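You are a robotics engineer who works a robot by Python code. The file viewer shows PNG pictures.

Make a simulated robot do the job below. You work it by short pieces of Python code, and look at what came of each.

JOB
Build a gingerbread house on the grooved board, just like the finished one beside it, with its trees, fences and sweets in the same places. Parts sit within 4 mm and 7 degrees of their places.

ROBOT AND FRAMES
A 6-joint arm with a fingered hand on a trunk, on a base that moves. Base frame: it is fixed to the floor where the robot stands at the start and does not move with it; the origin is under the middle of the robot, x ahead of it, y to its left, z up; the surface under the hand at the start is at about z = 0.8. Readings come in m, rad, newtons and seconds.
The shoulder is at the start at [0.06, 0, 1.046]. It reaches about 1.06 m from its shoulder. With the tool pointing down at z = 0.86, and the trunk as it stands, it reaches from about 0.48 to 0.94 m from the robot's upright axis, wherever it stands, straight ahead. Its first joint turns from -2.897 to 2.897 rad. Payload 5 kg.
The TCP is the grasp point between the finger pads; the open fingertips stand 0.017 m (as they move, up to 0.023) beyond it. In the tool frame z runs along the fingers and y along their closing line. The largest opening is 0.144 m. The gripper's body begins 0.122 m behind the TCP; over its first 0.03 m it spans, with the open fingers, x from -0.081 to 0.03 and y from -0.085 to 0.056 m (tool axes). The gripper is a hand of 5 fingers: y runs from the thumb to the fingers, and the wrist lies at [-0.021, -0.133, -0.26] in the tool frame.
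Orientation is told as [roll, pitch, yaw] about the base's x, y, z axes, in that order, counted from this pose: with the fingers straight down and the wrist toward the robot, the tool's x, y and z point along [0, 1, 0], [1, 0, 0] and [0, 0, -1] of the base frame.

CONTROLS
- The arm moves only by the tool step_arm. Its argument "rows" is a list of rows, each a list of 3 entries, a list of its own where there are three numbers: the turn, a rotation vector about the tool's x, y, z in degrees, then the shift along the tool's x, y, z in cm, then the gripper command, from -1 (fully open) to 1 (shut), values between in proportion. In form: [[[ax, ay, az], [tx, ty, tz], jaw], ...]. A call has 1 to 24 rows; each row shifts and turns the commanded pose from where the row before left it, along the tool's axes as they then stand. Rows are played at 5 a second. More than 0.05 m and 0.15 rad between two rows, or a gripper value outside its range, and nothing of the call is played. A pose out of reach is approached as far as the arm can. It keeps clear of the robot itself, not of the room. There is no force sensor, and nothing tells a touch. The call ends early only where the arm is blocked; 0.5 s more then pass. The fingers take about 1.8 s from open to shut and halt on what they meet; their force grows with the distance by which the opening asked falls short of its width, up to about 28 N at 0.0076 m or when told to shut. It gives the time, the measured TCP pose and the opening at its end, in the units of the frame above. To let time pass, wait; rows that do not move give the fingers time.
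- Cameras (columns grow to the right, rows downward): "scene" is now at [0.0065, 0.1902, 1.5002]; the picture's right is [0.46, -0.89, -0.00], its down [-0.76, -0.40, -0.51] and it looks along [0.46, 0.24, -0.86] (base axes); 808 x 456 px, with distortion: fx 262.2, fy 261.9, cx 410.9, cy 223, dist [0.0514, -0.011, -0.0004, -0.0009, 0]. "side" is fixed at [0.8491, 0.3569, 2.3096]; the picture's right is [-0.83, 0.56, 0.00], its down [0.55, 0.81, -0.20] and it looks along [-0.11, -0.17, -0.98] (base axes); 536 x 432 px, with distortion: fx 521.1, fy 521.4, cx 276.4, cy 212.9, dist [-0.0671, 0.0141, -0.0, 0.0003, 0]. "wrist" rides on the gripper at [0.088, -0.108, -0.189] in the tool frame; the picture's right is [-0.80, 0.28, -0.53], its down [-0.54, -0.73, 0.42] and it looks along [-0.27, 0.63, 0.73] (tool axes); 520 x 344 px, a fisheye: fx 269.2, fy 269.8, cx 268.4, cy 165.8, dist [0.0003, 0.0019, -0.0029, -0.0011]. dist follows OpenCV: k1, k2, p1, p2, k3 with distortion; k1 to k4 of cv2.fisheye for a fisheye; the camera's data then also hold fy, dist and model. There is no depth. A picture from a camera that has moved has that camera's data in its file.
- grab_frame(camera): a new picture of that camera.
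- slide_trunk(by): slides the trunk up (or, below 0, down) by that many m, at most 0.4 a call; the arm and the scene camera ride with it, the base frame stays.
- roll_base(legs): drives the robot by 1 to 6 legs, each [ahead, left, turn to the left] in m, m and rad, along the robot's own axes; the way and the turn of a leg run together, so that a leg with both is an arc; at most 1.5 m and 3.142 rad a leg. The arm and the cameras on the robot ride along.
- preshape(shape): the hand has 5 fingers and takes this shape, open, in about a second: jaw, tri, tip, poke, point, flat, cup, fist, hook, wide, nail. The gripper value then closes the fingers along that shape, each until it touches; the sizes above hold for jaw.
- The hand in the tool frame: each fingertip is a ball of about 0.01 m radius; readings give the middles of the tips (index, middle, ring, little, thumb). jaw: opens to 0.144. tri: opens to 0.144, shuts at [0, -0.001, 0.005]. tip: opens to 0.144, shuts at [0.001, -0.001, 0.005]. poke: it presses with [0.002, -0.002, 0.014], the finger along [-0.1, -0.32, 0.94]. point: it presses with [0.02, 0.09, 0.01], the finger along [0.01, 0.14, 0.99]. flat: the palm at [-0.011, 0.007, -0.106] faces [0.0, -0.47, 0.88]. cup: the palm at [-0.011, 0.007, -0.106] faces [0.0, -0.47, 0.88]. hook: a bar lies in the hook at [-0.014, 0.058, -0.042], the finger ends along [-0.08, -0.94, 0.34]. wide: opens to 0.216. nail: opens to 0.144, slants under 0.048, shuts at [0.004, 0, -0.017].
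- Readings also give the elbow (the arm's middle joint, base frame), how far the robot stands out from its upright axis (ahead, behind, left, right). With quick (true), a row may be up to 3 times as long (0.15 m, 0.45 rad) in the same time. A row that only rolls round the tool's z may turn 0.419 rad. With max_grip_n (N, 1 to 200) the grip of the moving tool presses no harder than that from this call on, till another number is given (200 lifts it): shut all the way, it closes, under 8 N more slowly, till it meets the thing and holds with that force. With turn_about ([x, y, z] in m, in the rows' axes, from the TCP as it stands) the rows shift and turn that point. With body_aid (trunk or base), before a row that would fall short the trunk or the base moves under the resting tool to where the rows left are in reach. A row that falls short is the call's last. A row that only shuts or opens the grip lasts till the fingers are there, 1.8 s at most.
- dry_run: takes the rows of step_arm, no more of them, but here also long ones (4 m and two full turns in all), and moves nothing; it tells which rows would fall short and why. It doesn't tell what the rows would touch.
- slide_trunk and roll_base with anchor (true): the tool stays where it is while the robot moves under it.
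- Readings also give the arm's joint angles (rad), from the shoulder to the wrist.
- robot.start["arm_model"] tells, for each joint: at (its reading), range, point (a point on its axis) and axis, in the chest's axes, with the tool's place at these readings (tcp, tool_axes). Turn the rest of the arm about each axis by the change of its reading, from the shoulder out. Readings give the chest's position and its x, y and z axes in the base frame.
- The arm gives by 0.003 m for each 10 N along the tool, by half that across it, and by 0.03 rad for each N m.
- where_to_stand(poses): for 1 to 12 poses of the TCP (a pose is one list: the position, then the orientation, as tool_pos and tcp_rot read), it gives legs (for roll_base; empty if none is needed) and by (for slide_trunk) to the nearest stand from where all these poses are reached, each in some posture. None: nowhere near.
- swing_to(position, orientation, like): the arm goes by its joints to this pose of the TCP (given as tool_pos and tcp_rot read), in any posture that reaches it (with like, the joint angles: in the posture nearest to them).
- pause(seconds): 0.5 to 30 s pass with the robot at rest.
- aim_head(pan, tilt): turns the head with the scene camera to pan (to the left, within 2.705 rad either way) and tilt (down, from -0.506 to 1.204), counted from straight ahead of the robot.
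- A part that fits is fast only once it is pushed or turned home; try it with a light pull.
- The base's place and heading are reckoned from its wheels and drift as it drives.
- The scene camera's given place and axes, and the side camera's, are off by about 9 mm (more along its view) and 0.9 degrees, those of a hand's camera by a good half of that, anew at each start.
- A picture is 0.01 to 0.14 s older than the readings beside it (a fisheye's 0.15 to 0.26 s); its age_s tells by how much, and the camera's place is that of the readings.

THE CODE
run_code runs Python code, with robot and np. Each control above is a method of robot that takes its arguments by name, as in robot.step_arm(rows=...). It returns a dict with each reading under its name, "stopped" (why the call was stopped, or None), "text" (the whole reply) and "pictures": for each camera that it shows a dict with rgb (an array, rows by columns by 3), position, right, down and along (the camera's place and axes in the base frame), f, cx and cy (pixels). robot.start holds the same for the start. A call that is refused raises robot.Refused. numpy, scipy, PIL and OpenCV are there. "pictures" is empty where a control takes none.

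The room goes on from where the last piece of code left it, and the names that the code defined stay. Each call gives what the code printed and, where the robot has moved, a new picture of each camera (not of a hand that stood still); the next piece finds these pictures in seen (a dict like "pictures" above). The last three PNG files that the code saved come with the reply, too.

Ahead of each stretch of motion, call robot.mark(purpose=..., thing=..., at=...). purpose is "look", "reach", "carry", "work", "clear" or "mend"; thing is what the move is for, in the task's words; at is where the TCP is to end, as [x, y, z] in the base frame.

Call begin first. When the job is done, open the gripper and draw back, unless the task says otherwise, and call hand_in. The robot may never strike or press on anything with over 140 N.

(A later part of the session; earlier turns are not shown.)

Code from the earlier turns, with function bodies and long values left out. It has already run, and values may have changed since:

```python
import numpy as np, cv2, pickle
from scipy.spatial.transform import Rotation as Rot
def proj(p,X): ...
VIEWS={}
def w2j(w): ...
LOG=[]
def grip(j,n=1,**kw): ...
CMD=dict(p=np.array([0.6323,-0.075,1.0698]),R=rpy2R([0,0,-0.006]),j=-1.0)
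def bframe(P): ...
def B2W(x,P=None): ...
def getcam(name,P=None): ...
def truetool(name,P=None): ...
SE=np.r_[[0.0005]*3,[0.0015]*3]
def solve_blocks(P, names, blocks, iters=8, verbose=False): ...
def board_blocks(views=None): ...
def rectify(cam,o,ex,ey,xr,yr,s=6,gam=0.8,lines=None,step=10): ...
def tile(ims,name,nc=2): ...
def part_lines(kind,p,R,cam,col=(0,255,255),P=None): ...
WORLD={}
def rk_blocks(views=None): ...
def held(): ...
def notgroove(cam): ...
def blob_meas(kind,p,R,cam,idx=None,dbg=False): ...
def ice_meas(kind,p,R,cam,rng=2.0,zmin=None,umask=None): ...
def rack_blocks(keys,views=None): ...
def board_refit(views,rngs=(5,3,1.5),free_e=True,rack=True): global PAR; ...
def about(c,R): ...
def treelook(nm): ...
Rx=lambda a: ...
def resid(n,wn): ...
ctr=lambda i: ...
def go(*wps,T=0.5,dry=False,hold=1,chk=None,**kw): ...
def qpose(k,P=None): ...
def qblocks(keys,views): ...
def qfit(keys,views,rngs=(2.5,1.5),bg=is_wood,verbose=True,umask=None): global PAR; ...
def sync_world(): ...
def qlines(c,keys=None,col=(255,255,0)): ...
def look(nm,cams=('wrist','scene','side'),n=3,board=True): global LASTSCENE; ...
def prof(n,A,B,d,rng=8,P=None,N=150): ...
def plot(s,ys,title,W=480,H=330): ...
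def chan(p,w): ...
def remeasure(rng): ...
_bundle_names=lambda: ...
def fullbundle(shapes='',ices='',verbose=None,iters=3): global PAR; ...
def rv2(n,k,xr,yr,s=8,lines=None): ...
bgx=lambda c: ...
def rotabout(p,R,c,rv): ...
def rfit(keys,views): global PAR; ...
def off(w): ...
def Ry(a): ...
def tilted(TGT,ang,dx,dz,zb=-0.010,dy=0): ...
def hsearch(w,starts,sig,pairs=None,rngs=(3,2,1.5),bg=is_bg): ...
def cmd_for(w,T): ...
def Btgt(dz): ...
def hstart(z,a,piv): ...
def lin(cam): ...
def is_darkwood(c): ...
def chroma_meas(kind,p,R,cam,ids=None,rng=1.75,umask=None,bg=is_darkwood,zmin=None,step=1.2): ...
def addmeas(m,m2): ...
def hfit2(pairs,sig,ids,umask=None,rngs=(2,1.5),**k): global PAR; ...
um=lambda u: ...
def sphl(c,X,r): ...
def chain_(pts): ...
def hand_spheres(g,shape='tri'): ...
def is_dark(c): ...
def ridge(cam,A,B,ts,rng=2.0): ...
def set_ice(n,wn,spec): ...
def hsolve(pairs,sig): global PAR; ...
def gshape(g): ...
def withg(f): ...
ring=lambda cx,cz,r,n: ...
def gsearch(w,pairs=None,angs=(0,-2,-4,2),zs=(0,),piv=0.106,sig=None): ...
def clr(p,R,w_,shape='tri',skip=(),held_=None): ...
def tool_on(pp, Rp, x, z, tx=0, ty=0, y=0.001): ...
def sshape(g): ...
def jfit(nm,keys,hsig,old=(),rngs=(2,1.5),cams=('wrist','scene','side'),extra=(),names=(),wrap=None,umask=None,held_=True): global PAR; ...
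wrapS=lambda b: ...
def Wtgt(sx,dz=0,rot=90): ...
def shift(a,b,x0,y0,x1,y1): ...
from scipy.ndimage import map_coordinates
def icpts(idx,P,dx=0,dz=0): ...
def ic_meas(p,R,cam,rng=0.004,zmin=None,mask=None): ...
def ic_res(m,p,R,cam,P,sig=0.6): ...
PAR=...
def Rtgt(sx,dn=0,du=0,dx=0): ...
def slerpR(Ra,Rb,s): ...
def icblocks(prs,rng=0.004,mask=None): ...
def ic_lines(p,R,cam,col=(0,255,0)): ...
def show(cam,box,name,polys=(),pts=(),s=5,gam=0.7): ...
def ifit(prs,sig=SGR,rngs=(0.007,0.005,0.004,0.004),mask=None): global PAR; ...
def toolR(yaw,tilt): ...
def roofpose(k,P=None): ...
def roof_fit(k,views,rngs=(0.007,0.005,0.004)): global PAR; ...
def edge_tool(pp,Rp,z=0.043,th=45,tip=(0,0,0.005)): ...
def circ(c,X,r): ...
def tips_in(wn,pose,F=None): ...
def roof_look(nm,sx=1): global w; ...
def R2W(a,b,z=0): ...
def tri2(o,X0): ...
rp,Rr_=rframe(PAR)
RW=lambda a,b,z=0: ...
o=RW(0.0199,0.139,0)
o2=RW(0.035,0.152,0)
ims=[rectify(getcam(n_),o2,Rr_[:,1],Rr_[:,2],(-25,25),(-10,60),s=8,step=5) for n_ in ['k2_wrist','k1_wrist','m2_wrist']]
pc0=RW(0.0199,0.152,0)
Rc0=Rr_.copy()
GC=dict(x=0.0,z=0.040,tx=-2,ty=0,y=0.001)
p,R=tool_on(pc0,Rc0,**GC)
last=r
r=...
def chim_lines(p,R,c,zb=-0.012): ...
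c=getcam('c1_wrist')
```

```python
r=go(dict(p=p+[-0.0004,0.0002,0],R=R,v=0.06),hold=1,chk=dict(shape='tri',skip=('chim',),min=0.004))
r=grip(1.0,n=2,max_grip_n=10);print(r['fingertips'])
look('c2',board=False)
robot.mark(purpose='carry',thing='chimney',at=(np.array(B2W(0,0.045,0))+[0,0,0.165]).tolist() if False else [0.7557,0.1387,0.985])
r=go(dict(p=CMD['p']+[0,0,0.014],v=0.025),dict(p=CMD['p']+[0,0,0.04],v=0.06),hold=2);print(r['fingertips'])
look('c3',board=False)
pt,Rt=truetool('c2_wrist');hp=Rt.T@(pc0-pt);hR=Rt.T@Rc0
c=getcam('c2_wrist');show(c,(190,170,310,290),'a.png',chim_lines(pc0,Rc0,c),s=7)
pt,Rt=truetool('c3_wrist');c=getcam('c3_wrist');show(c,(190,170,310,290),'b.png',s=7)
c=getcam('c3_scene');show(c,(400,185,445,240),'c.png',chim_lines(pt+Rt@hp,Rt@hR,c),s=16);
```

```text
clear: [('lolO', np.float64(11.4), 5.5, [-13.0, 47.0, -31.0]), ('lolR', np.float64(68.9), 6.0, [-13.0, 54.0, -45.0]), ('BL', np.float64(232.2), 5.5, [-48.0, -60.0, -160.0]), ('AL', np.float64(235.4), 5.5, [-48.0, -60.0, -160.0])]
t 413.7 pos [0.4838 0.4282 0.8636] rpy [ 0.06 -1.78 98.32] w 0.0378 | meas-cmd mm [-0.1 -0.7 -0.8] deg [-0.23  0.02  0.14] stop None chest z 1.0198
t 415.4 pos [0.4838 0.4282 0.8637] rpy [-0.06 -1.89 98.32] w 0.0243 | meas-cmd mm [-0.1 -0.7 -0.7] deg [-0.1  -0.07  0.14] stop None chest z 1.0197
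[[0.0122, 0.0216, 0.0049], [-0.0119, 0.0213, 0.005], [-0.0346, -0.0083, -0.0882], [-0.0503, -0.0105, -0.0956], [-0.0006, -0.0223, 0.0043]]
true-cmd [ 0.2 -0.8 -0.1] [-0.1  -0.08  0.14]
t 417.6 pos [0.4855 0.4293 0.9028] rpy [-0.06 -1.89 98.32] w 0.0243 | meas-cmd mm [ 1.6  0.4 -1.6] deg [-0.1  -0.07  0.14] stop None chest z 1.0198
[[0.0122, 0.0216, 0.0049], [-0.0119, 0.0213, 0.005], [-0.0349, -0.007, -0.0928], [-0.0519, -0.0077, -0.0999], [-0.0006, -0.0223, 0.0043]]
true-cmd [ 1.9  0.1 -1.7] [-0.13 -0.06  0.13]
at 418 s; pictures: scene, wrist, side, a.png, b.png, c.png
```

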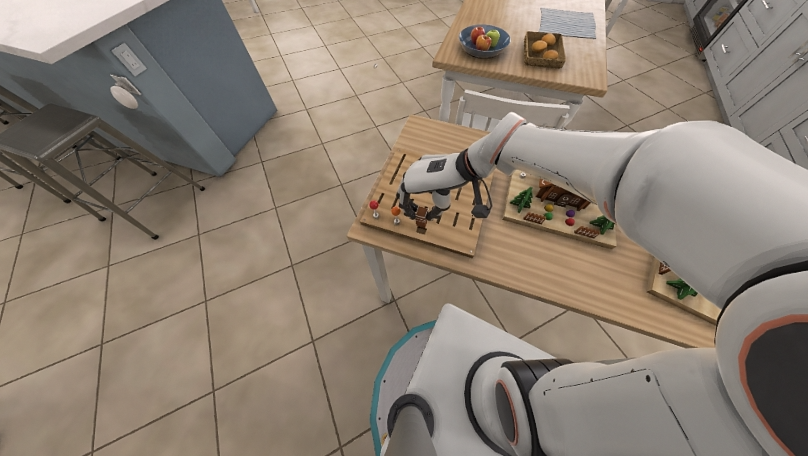

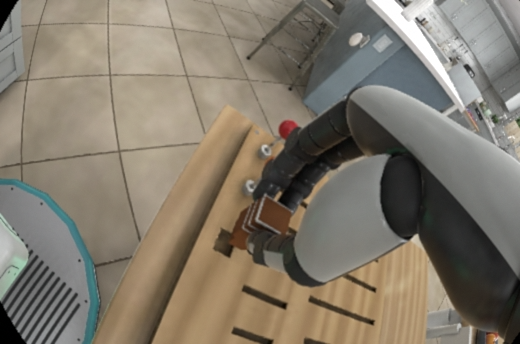

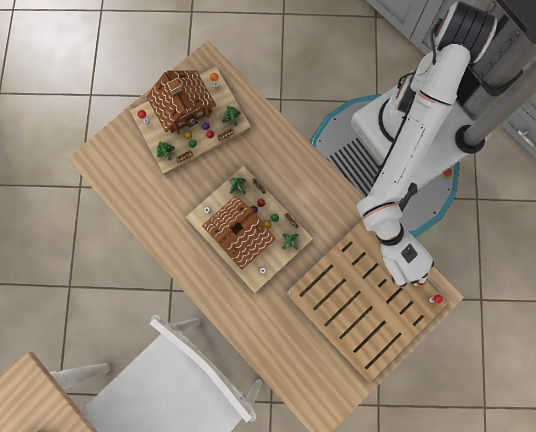

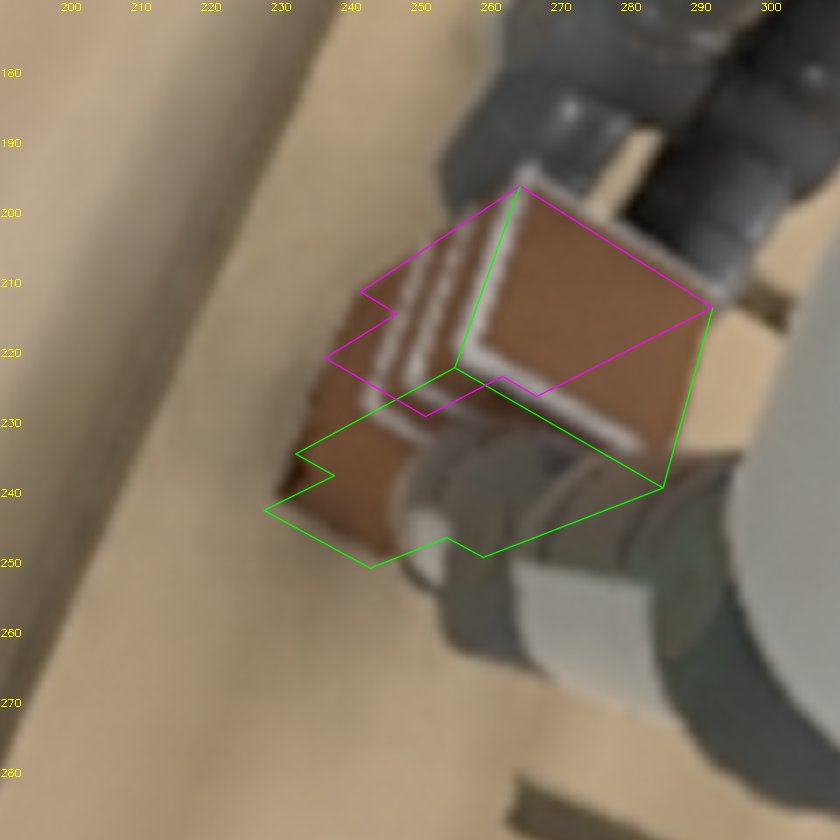

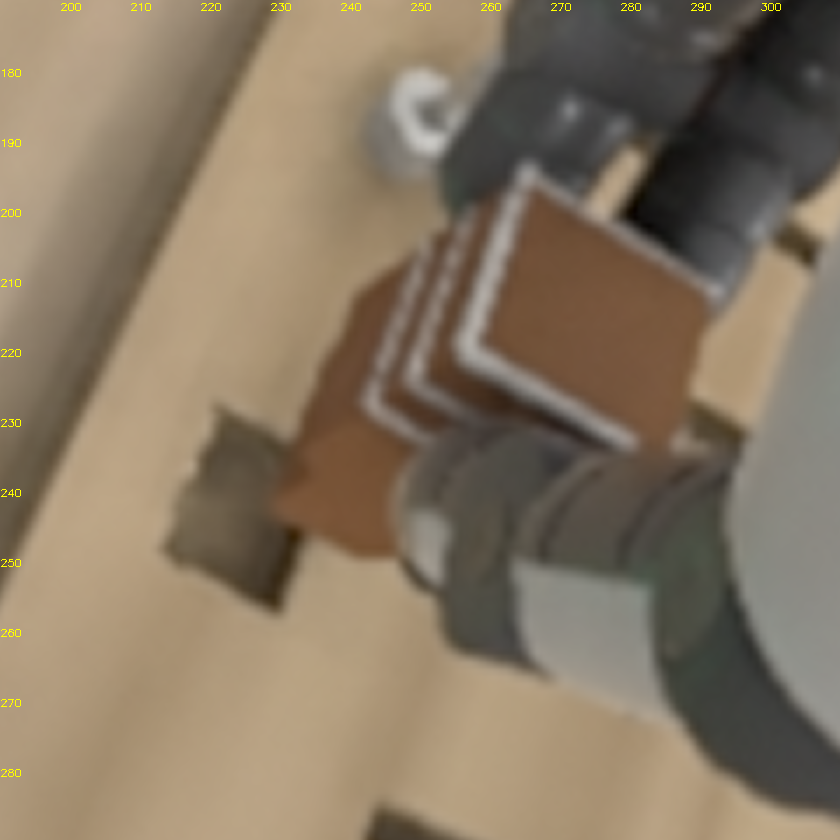

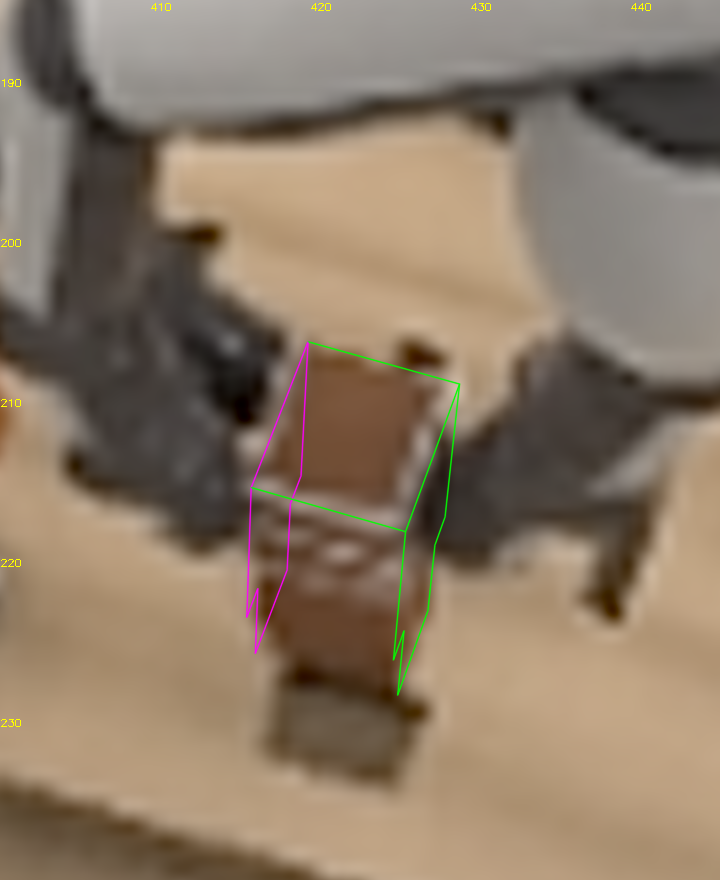

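```python
c=getcam('c3_wrist')
a=rectify(c,RW(0.02,0.152,0),Rr_[:,0],Rr_[:,1],(-25,25),(-25,25),s=10,step=5)
b=rectify(getcam('c3_scene'),RW(0.02,0.152,0),Rr_[:,0],Rr_[:,1],(-25,25),(-25,25),s=10,step=5)
tile([a,b],'a.png',nc=2)
show(c,(220,185,300,260),'b.png',s=12,gam=0.6);
show(getcam('c3_scene'),(405,198,437,238),'c.png',s=22,gam=0.55);
```

```text
at 418 s; pictures: a.png, b.png, c.png
```

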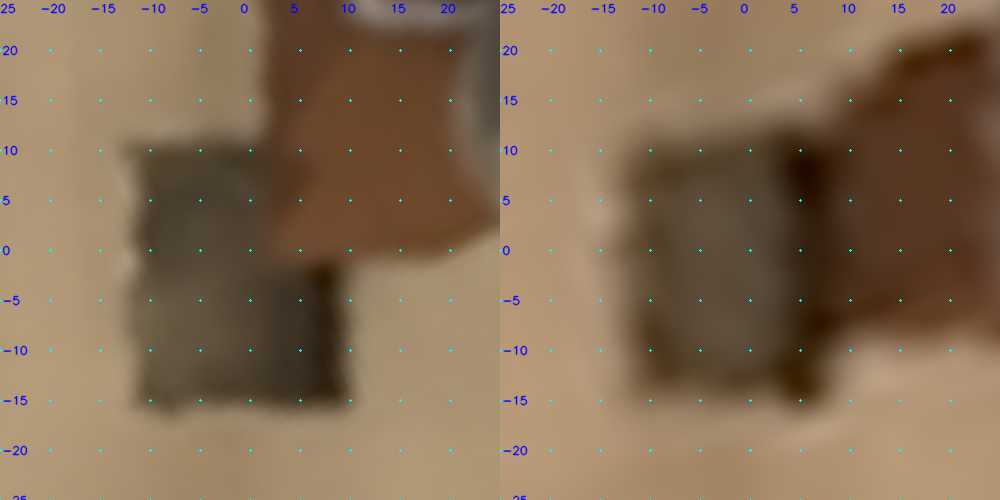

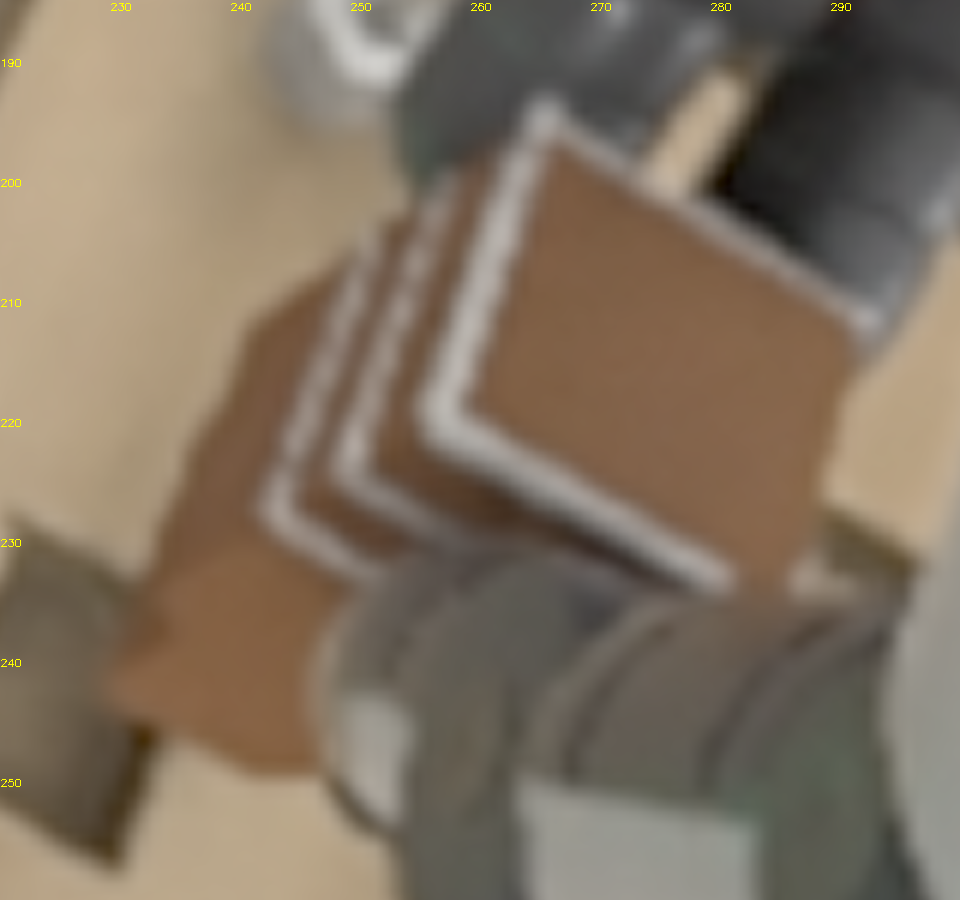

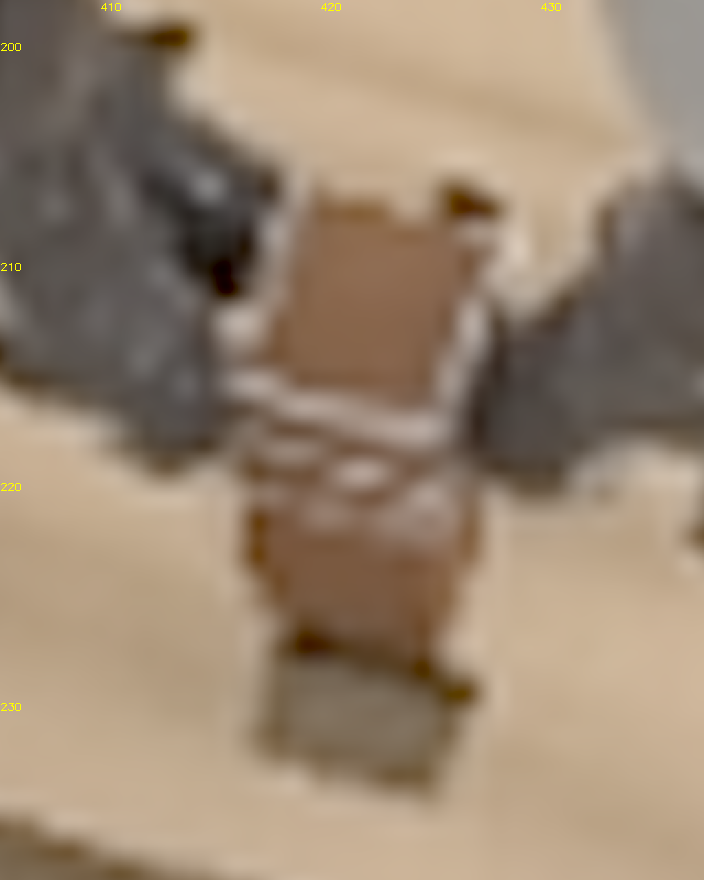

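```python
def samp(cam,U,ch): 
    im=np.asarray(cam['rgb']).astype(float);return map_coordinates(im[...,ch],[U[:,1],U[:,0]],order=1,mode='nearest')
# ring segments: (sx0,sy0)->(sx1,sy1), ring index
PAR['cs']=np.array([0.0150,0.0126,0.0506,0.0395,0.0295])
def ring_pts(F,P):
    a,t=P['cs'][:2];return np.c_[F[:,0]*a,F[:,1]*t,P['cs'][2:][F[:,2].astype(int)]]
def ring_meas(p,R,cam,faces,rng=2.5,mask=None):
    out=[]
    for (ax,sg,rings) in faces:
        for k in rings:
            for s in np.linspace(-0.8,0.8,13):
                F=np.array([[s,sg,k],[s+0.05,sg,k]]) if ax=='y' else np.array([[sg,s,k],[sg,s+0.05,k]])
                U=proj(cam,ring_pts(F,PAR)@R.T+p);t=U[1]-U[0];t/=np.linalg.norm(t);nn=np.array([-t[1],t[0]])
                if mask is not None and mask(U[0]): continue
                ds=np.linspace(-rng-1.5,rng+1.5,33);Q=U[0]+ds[:,None]*nn;b=samp(cam,Q,2);r_=samp(cam,Q,0)
                pk=[i for i in range(3,30) if b[i]>=b[i-1] and b[i]>b[i+1] and b[i]-max(b[max(0,i-10):i].min(),b[i:i+11].min())>15 and abs(ds[i])<rng]
                if not pk: continue
                i=min(pk,key=lambda i:abs(ds[i]));a0=max(0,i-10)+np.argmin(b[max(0,i-10):i+1]);a1=i+np.argmin(b[i:i+11])
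                if max(r_[a0]/b[a0],r_[a1]/b[a1])<1.5: continue
                lo=max(b[a0],b[a1]);wg=np.clip(b-(lo+0.4*(b[i]-lo)),0,None);wg[:a0]=0;wg[a1:]=0;q=(wg[:,None]*Q).sum(0)/wg.sum()
                out.append((*F[0],*q,*nn))
    return np.array(out).reshape(-1,7)
def ring_res(m,p,R,cam,P,sig=0.4): return ((proj(cam,ring_pts(m[:,:3],P)@R.T+p)-m[:,3:5])*m[:,5:7]).sum(1)/sig
def cpose0(P): q=P['c0'];R=Rc0@Rot.from_rotvec(q[3:]).as_matrix();return pc0+Rc0@(q[:3]+[0,0,0.04])-R@[0,0,0.04],R
PAR['c0']=np.zeros(6)
FC={'h1_wrist':[('y',-1,[0]),('y',1,[0]),('x',-1,[0])],'d1_wrist':[('y',-1,[0,1,2]),('y',1,[0]),('x',-1,[0])],'f1_wrist':[('y',-1,[0,1,2]),('x',-1,[0])],'b1_wrist':[('y',-1,[0,1,2]),('y',1,[0]),('x',-1,[0])],'s1_wrist':[('y',-1,[0,1,2]),('x',-1,[0])],'u2_wrist':[('y',-1,[0,1,2]),('y',1,[0]),('x',-1,[0])],'a3_wrist':[('y',-1,[0,1,2]),('x',-1,[0])],'d2_wrist':[('y',-1,[0,1,2]),('y',1,[0]),('x',-1,[0])]}
for it in range(2):
    RM={v:ring_meas(*cpose0(PAR),getcam(v),f,rng=2) for v,f in FC.items()}
    B=[(['c0','cs','e_'+v],lambda P,v=v:ring_res(RM[v],*cpose0(P),getcam(v,P),P),1.0) for v in FC]
    PAR=solve_blocks(PAR,['c0','cs'],B+[(['c0'],lambda P:P['c0']/[.003,.003,.0001,.05,.05,.05],None)])
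print(PAR['cs']*1000,PAR['c0'][:3]*1000,np.degrees(PAR['c0'][3:]),{v:(len(m),ring_res(m,*cpose0(PAR),getcam(v),PAR,1).std().round(2)) for v,m in RM.items()})
PAR['cs'][0]=0.015
def chp(P): q=P['ch'];R=hR@Rot.from_rotvec(q[3:]).as_matrix();return hp+hR@(q[:3]+[0,0,0.04])-R@[0,0,0.04],R
def cworld(wn,P=None):
    P=P or PAR;pt,Rt=truetool(wn,P);a,b=chp(P);return pt+Rt@a,Rt@b
PAR['ch']=np.array([0,0.0015,0,-0.02,0,0.]);FH=[('y',-1,[0,1,2]),('y',1,[0]),('x',-1,[0,1,2])]
thumb=lambda u:(u[1]>230.5 and u[0]>250) or (u[1]>227 and 257<u[0]<272 and u[1]>227+(u[0]-262)*0.5)
for it in range(3):
    m=ring_meas(*cworld('c3_wrist'),getcam('c3_wrist'),FH,rng=2.2,mask=thumb)
    PAR=solve_blocks(PAR,['ch'],[(['ch'],lambda P:ring_res(m,*cworld('c3_wrist',P),getcam('c3_wrist',P),P),1.0),(['ch'],lambda P:P['ch']/[.001,.002,.0005,.08,.04,.04],None)])
print(len(m),PAR['ch'][:3]*1000,np.degrees(PAR['ch'][3:]),solve_blocks.sd['ch'],'in tool',(chp(PAR)[0]+chp(PAR)[1]@[0,0,0.04])*1000)
c=getcam('c3_wrist');show(c,(220,185,300,260),'b.png',chim_lines(*cworld('c3_wrist'),c),[(m[:,3:5],(255,0,0))],s=12,gam=0.6)
c=getcam('c3_scene');show(c,(405,198,437,238),'c.png',chim_lines(*cworld('c3_wrist'),c),s=22,gam=0.55);
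```

```text
[15.1526 12.9638 51.7742 39.6347 29.4948] [-0.1008 -0.2786 -0.    ] [ 0.3926 -0.4193  0.1212] {'h1_wrist': (36, np.float64(0.26)), 'd1_wrist': (65, np.float64(0.13)), 'f1_wrist': (52, np.float64(0.18)), 'b1_wrist': (64, np.float64(0.12)), 's1_wrist': (47, np.float64(0.19)), 'u2_wrist': (63, np.float64(0.21)), 'a3_wrist': (52, np.float64(0.12)), 'd2_wrist': (65, np.float64(0.14))}
64 [-0.3722  1.409   0.2172] [-2.7109  0.45    0.269 ] [0.1819 0.3215 0.4463 8.7452 6.2611 7.9635] in tool [0.0977 1.0455 4.7089]
at 418 s; pictures: b.png, c.png
```

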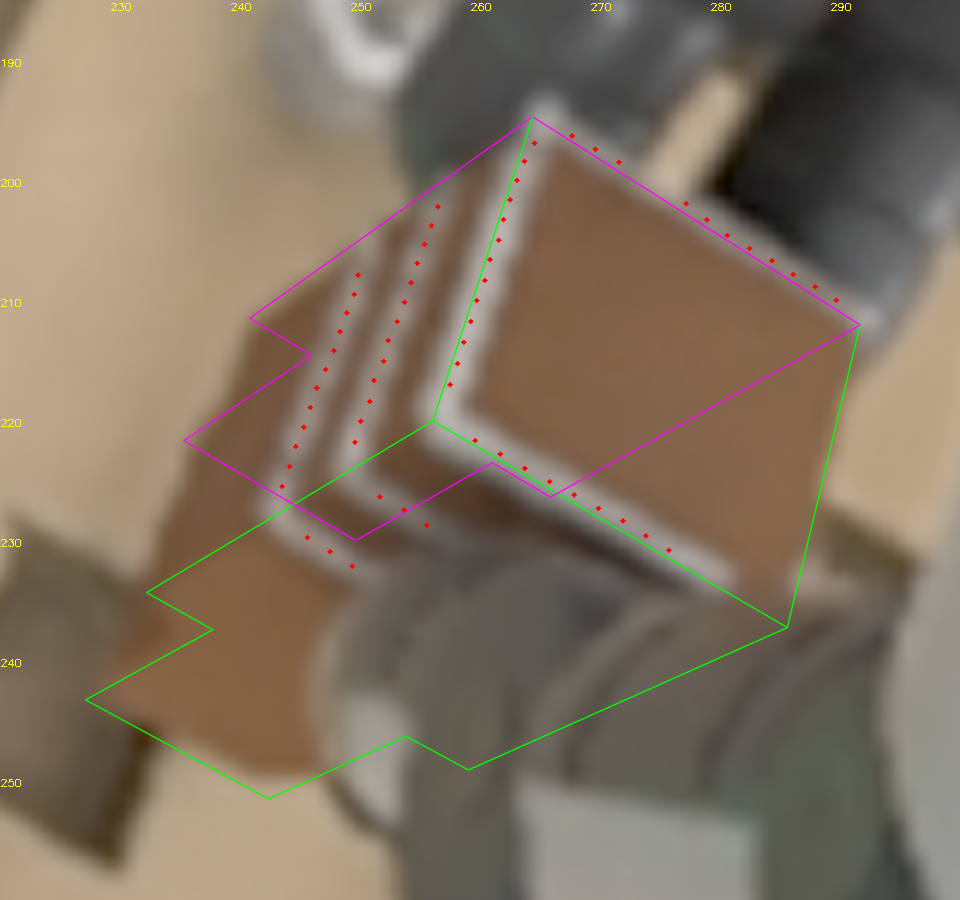

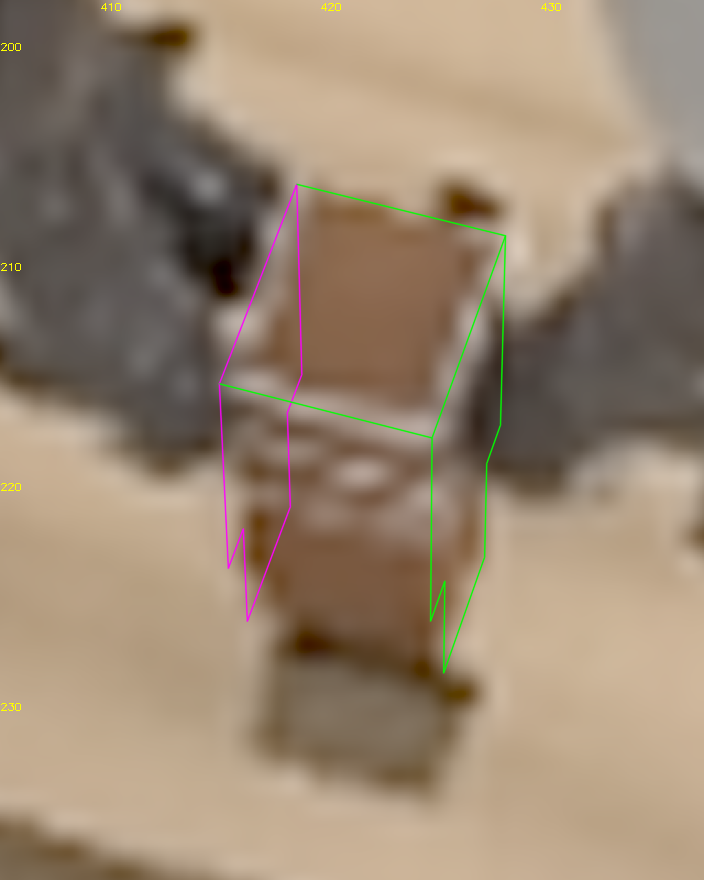

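```python
def hole():
    pl,Rl=roofpose('L');pr,Rr2=roofpose('R');b0,Rb_=bframe(PAR)
    L=[(pl+Rl@[s*0.0138,0.0035,0.0851]-b0)@Rb_ for s in (-1,1)];R_=[(pr+Rr2@[s*0.0138,0.0035,0.0851]-b0)@Rb_ for s in (-1,1)]
    y0=max(min(L[0][1],L[1][1]),min(R_[0][1],R_[1][1]));y1=min(max(L[0][1],L[1][1]),max(R_[0][1],R_[1][1]))
    xl=(L[0][0]+L[1][0])/2;xr=(R_[0][0]+R_[1][0])/2
    return xl,xr,y0,y1,(L[0][2]+R_[0][2])/2
print(np.array(hole())*1000)
def Ctgt(dz=0):
    xl,xr,y0,y1,z=hole();b0,Rb_=bframe(PAR);return b0+Rb_@[(xl+xr)/2,(y0+y1)/2,0.121+dz],Rb_
def ctool(T): a,b=chp(PAR);R=T[1]@b.T;return T[0]-R@a,R
ph,Rh=ctool(Ctgt(0.043));print(ph)
p0=CMD['p'].copy();Ra=CMD['R'].copy()
wps=[dict(p=p0+[0.015,-0.015,0.05],v=0.15),dict(p=np.array([0.64,0.28,1.035]),R=slerpR(Ra,Rh,0.6),v=0.24),dict(p=ph+[-0.01,0.012,0.016],R=Rh,v=0.2),dict(p=ph,R=Rh,v=0.05)]
r=go(*wps,hold=2,chk=dict(shape='tri',skip=('chim',),min=0.01));WORLD.pop('chim',None)
look('c4',board=True)
c=getcam('c4_wrist');show(c,(180,170,310,290),'a.png',chim_lines(*cworld('c4_wrist'),c),s=8,gam=0.6)
c=getcam('c4_scene');show(c,(560,115,625,180),'b.png',chim_lines(*cworld('c4_wrist'),c),s=14,gam=0.6);
```

```text
[-11.1041  10.5759  31.1754  57.6092 126.056 ]
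[0.8044 0.1002 1.0283]
clear: [('lolO', np.float64(44.4), 0.0, [12.0, 23.0, -12.0]), ('RR', np.float64(49.8), 19.5, [0.0, -14.0, 5.0]), ('RL', np.float64(50.6), 19.5, [0.0, -14.0, 5.0]), ('GF', np.float64(60.3), 19.5, [0.0, -14.0, 5.0])]
t 422.9 pos [0.8035 0.1004 1.0282] rpy [-0.74 -4.58  8.08] w 0.0216 | meas-cmd mm [-0.9  0.2 -0.1] deg [-0.22 -0.01  0.27] stop None chest z 1.02
Traceback (most recent call last):
  File "code217", line 15, in <module>
    look('c4',board=True)
    ~~~~^^^^^^^^^^^^^^^^^
  File "code55", line 12, in board_refit
    if rack: B+=rack_blocks(INRACK,views)+rk_blocks(views)
                ~~~~~~~~~~~^^^^^^^^^^^^^^
  File "code52", line 30, in rack_blocks
    def rack_blocks(keys,views=None): return [(d+['th'],f,fs) for d,f,fs in _rb(keys,views)]
                                                                            ~~~^^^^^^^^^^^^
ValueError: too many values to unpack (expected 2)
at 423 s; pictures: scene, wrist, side
```

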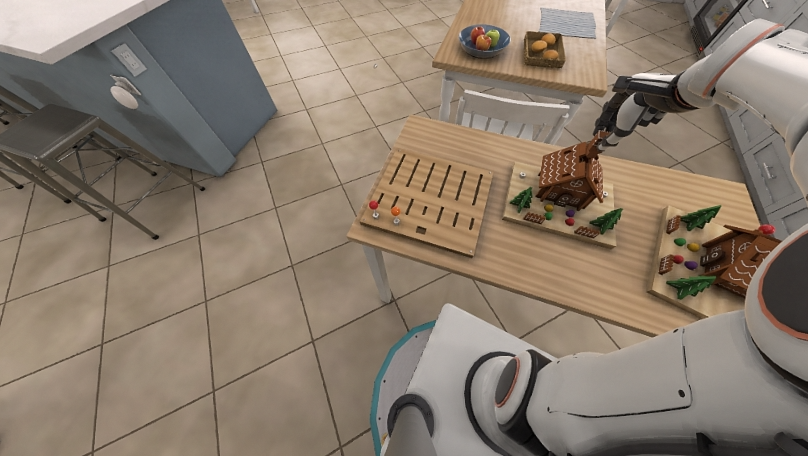

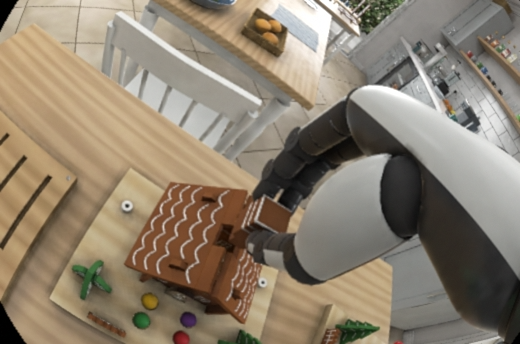

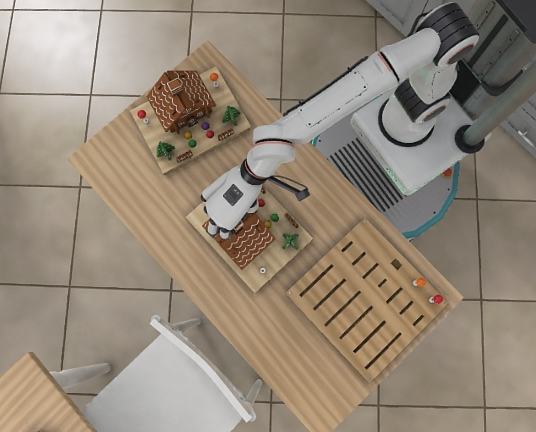

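```python
RM={}
import types,dis
mine={'RW','CC','FC','FH','L','B','F','X','S','m','obs','hp','hR','rp','Rr_','Ra','Rh','R1','R2','T0','T1','TL','TR','shift','show','circ','samp','thumb','hole','n','u','a','b','c','o','Rm','R_','PR','vs','sg','Rt','pt','e','IC','ROOF','GC','Xc','Rc0','ph','prs'}
def gl(code):
    s={i.argval for i in dis.get_instructions(code) if i.opname=='LOAD_GLOBAL'}
    for k in code.co_consts:
        if isinstance(k,types.CodeType): s|=gl(k)
    return s
for k,v in list(globals().items()):
    if isinstance(v,types.FunctionType) and v.__code__.co_filename.startswith('code'):
        x=gl(v.__code__)&mine
        if x: print(k,x)
look('c4',board=True)
c=getcam('c4_wrist');show(c,(180,170,310,290),'a.png',chim_lines(*cworld('c4_wrist'),c),s=8,gam=0.6)
c=getcam('c4_scene');show(c,(560,115,625,180),'b.png',chim_lines(*cworld('c4_wrist'),c),s=14,gam=0.6);
```

```text
ctr {'S'}
icpts {'IC'}
ic_meas {'IC'}
ic_lines {'IC'}
roofpose {'ROOF'}
roof_look {'PR'}
RW {'rp', 'Rr_'}
ring_meas {'samp'}
cpose0 {'Rc0'}
chp {'hR', 'hp'}
Ctgt {'hole'}
board [761.8  94.2] 7.9 sd [array([0.17]), array([0.21]), array([1.2])] {'c4_wrist': (202, np.float64(0.05)), 'c4_scene': (117, np.float64(0.12)), 'c4_side': (159, np.float64(0.07))}
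true-cmd [-0.3  0.3  0.1] [-0.31 -0.02  0.28]
at 423 s; pictures: a.png, b.png
```

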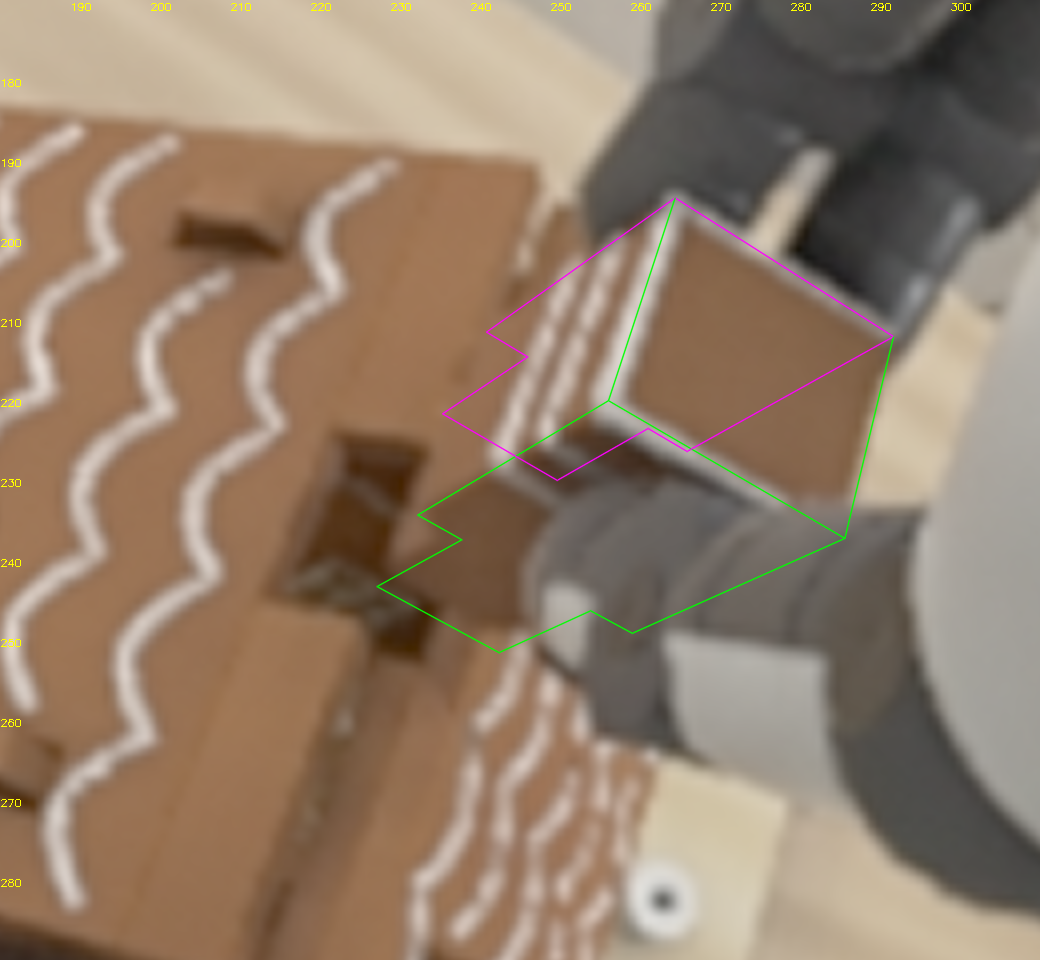

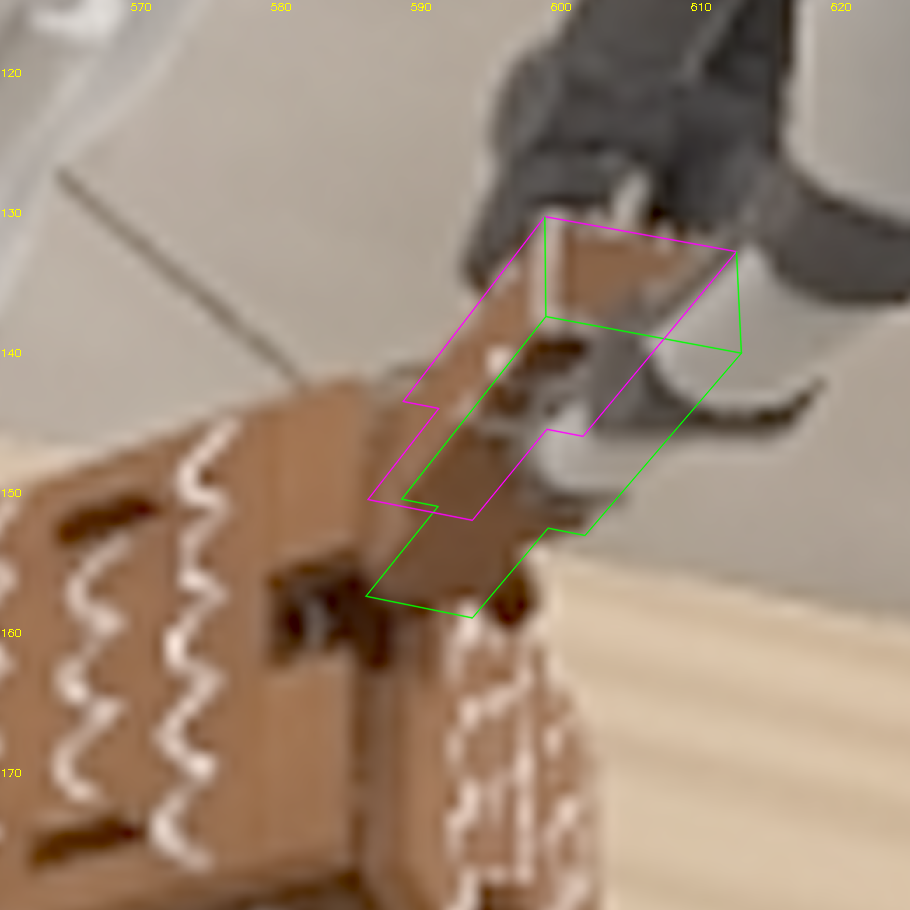

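```python
def chim_fit(nm):
    global PAR
    w_=nm+'_wrist';vs_=[nm+'_'+c for c in ('wrist','scene','side')];old=['v8_wrist','v8_scene','v8_side']
    for it in range(2):
        m=ring_meas(*cworld(w_),getcam(w_),FH,rng=2.2,mask=thumb)
        M={(k,v):ic_meas(*roofpose(k),getcam(v),rng=0.004) for k in 'LR' for v in vs_+old}
        es=['e_'+v for v in vs_ if 'e_'+v in PAR]
        B=[(['ch'],lambda P:ring_res(m,*cworld(w_,P),getcam(w_,P),P),1.0),(['ch'],lambda P:P['ch']/[.001,.002,.0005,.08,.04,.04],None)]
        B+=[(['rf_'+k,'e_'+v],lambda P,k=k,v=v:ic_res(M[k,v],*roofpose(k,P),getcam(v,P),P),1.0) for (k,v) in M if len(M[k,v])>10]
        B+=board_blocks(vs_)+rk_blocks(vs_)+[([k],lambda P,k=k:P[k]/SE,None) for k in es]
        PAR=solve_blocks(PAR,['ch','rf_L','rf_R']+es,B)
    print('ch',(PAR['ch'][:3]*1000).round(1),np.degrees(PAR['ch'][3:]).round(1),len(m),'L',(PAR['rf_L'][:3]*1000).round(1),'R',(PAR['rf_R'][:3]*1000).round(1),'hole',(np.array(hole())*1000).round(1))
    p,R=cworld(w_);pt,Rt=Ctgt();print('plug',(1000*Rt.T@(p+R@[0,0,-0.012]-pt-Rt@[0,0,-0.012])).round(1),'top',(1000*Rt.T@(p+R@[0,0,0.051]-pt-Rt@[0,0,0.051])).round(1),'rot',np.degrees(Rot.from_matrix(Rt.T@R).as_rotvec()).round(1),'off',(off(w_)*1000).round(1))
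def caligned(wn,T):
    p,R=truetool(wn);pt,Rt=ctool(T);cm=VIEWS[wn]['cmd'];return pt-(p-cm['p']),Rt@R.T@cm['R']
chim_fit('c4')
c=getcam('c4_wrist');show(c,(180,170,310,290),'a.png',chim_lines(*cworld('c4_wrist'),c)+[(np.array(l[0]),(0,255,255)) for k in 'LR' for l in part_lines('Rf',*roofpose(k),c)],s=8,gam=0.6);
```

```text
ch [-0.6  0.9  0.1] [-1.4 -0.1 -0.2] 64 L [ 0.3 -0.7  0.3] R [-1.7 -1.1  1.1] hole [-11.   10.6  31.2  57.6 126.1]
plug [ 0.9  0.4 43.1] top [ 0.1 -1.  43.1] rot [ 1.3 -0.7 -0.2] off [-0.3 -0.5  0.3]
at 423 s; pictures: a.png
```

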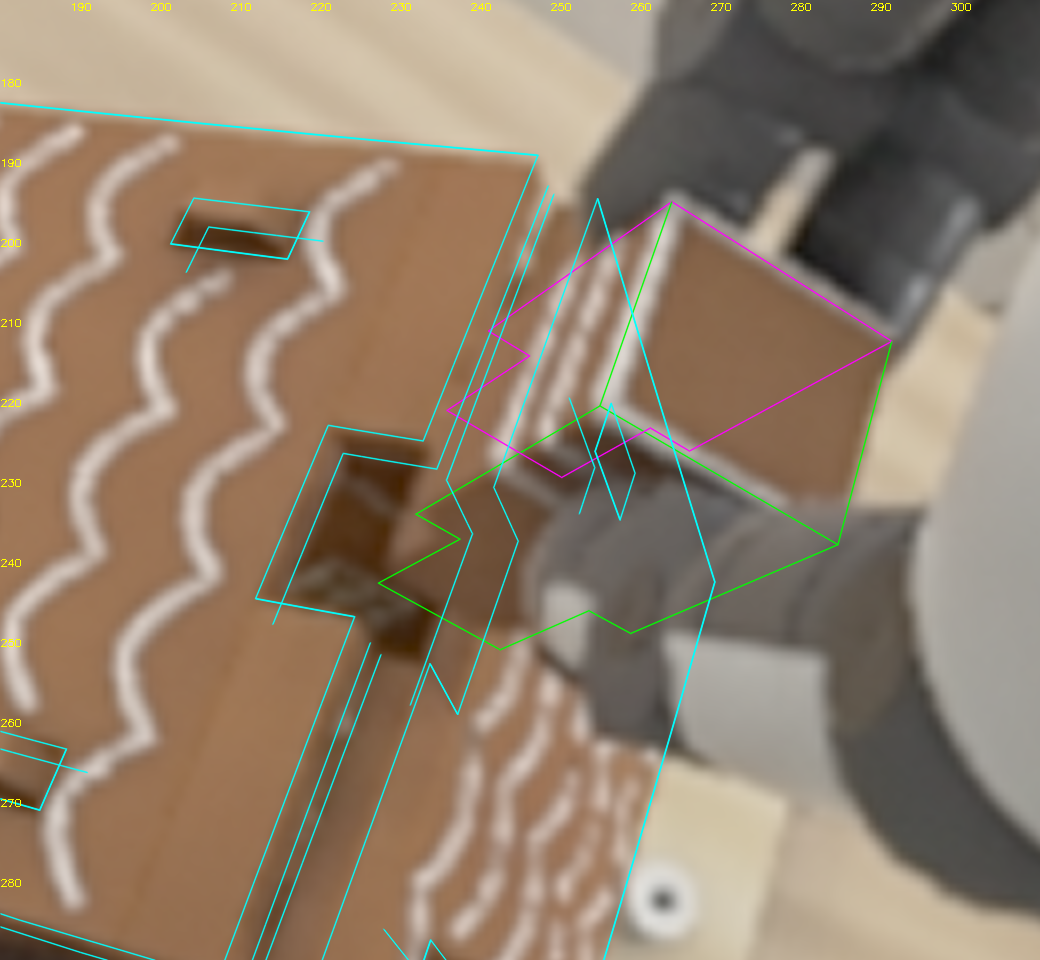

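```python
p1,R1=caligned('c4_wrist',Ctgt(0.036));p2,R2=caligned('c4_wrist',Ctgt(0.022))
r=go(dict(p=p1,R=R1,v=0.02),dict(p=p2,R=R2,v=0.015),hold=1)
look('c5',board=True);chim_fit('c5')
c=getcam('c5_wrist');show(c,(180,170,310,290),'a.png',chim_lines(*cworld('c5_wrist'),c),s=8,gam=0.6);
```

```text
t 425.0 pos [0.8069 0.1003 1.0063] rpy [ 0.   -3.72  8.14] w 0.0217 | meas-cmd mm [ 1.7 -0.2 -1. ] deg [-0.12 -0.41  0.19] stop None chest z 1.0199
board [761.9  93.8] 7.89 sd [array([0.18]), array([0.22]), array([1.2])] {'c5_wrist': (213, np.float64(0.07)), 'c5_scene': (116, np.float64(0.13)), 'c5_side': (155, np.float64(0.09))}
true-cmd [ 0.8  0.8 -0.1] [-0.1  -0.22  0.08]
ch [-0.9  0.9 -0. ] [-1.4 -0.1 -1.3] 63 L [-0.1 -0.7  0.3] R [-1.5 -0.9  0.8] hole [-11.5  10.2  31.4  57.6 125.9]
plug [-1.5  0.4 21.3] top [-1.5 -0.  21.3] rot [ 0.4  0.  -1.4] off [-0.2  0.7 -0.4]
at 425 s; pictures: scene, wrist, side, a.png
```

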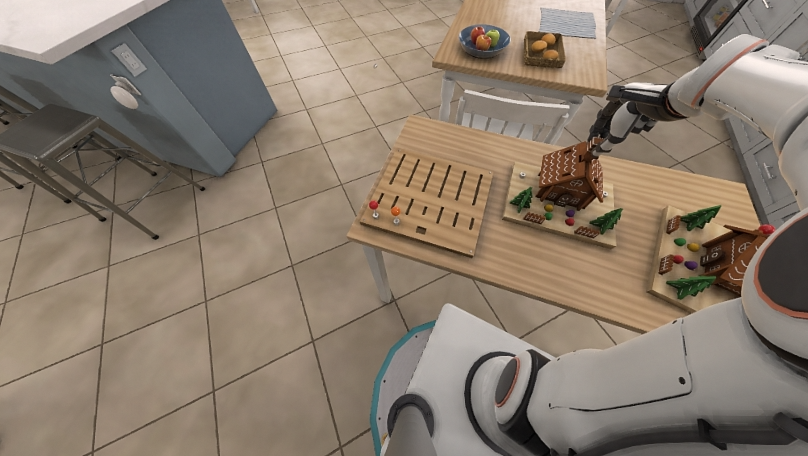

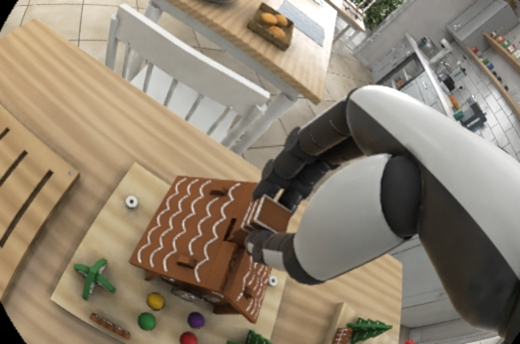

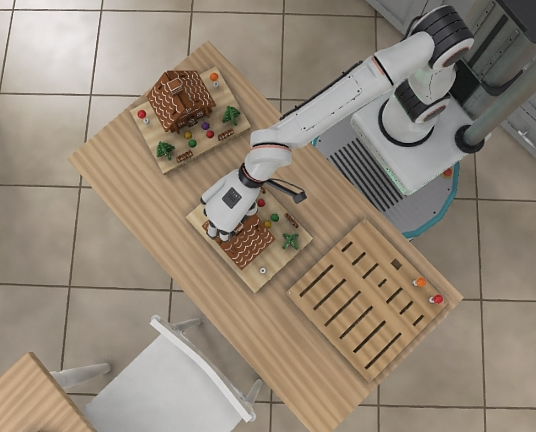

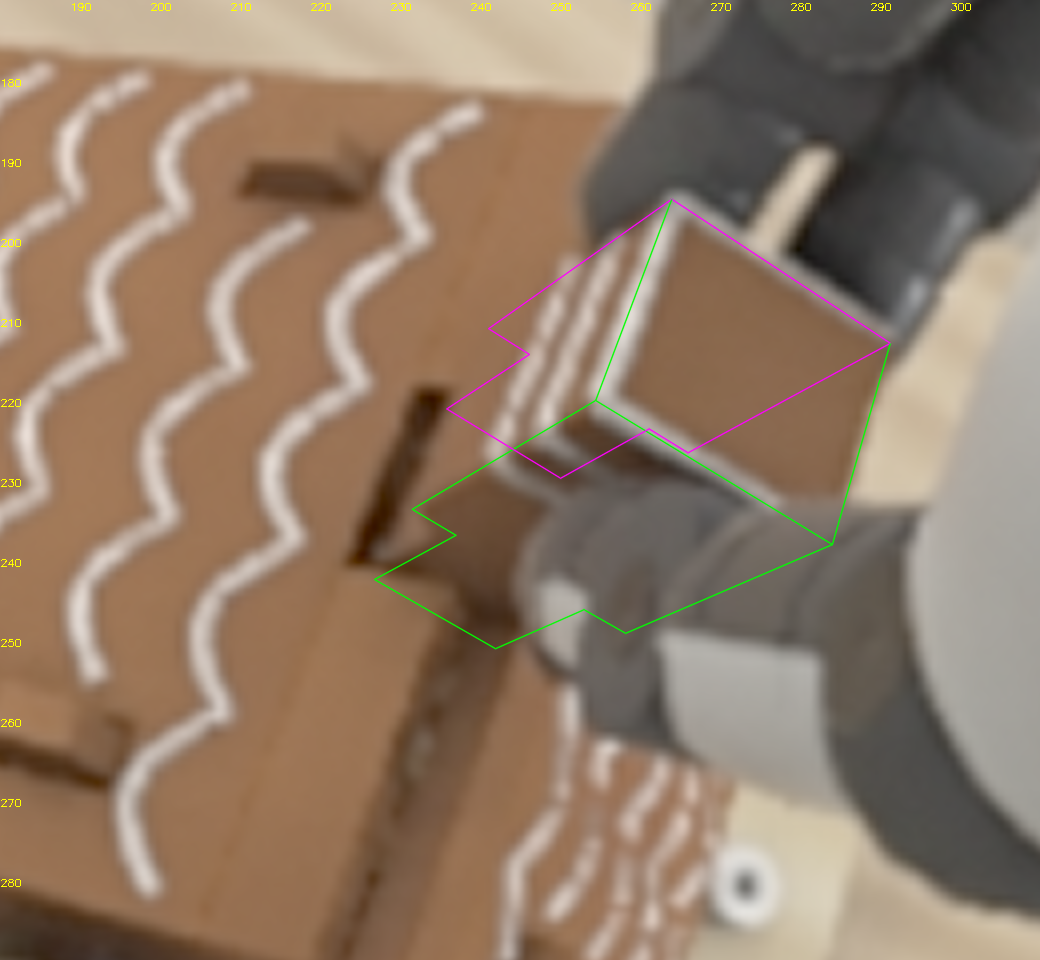

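```python
p1,R1=caligned('c5_wrist',Ctgt(0.016));p2,R2=caligned('c5_wrist',Ctgt(0.001))
R1=slerpR(CMD['R'],R1,0.7)
r=go(dict(p=p1,R=R1,v=0.015),dict(p=p2,R=R1,v=0.02),hold=1,chk=dict(shape='tri',skip=(),min=0.002))
dz=(np.array(r['tool_pos'])-CMD['p'])*1000;print(dz)
look('c6',board=True);chim_fit('c6')
c=getcam('c6_wrist');show(c,(180,170,310,290),'a.png',chim_lines(*cworld('c6_wrist'),c),s=8,gam=0.6);
```

```text
clear: [('RR', np.float64(9.0), 8.5, [0.0, -14.0, 5.0]), ('RL', np.float64(10.7), 8.5, [0.0, -14.0, 5.0]), ('GF', np.float64(25.5), 8.5, [0.0, -14.0, 5.0]), ('GB', np.float64(33.6), 8.5, [12.0, 12.0, 5.0])]
t 427.1 pos [0.806  0.1001 0.9866] rpy [ 0.29 -2.81  9.17] w 0.0214 | meas-cmd mm [ 0.6  1.1 -0.4] deg [0.08 0.24 0.27] stop None chest z 1.0199
[ 0.5567  1.1212 -0.4003]
board [761.9  94.1] 7.9 sd [array([0.17]), array([0.21]), array([1.19])] {'c6_wrist': (212, np.float64(0.05)), 'c6_scene': (115, np.float64(0.12)), 'c6_side': (157, np.float64(0.08))}
true-cmd [0.6 1.  0.1] [0.02 0.27 0.15]
ch [-0.7  1.  -0.1] [-1.8 -0.6 -0.6] 65 L [ 0.1 -0.8  0.3] R [-1.5 -0.9  0.8] hole [-11.1  10.6  31.2  57.6 126. ]
plug [ 0.9 -0.4  1.5] top [0.7 0.4 1.4] rot [-0.8 -0.2  0.4] off [-0.   0.2  0.1]
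at 427 s; pictures: scene, wrist, side, a.png
```

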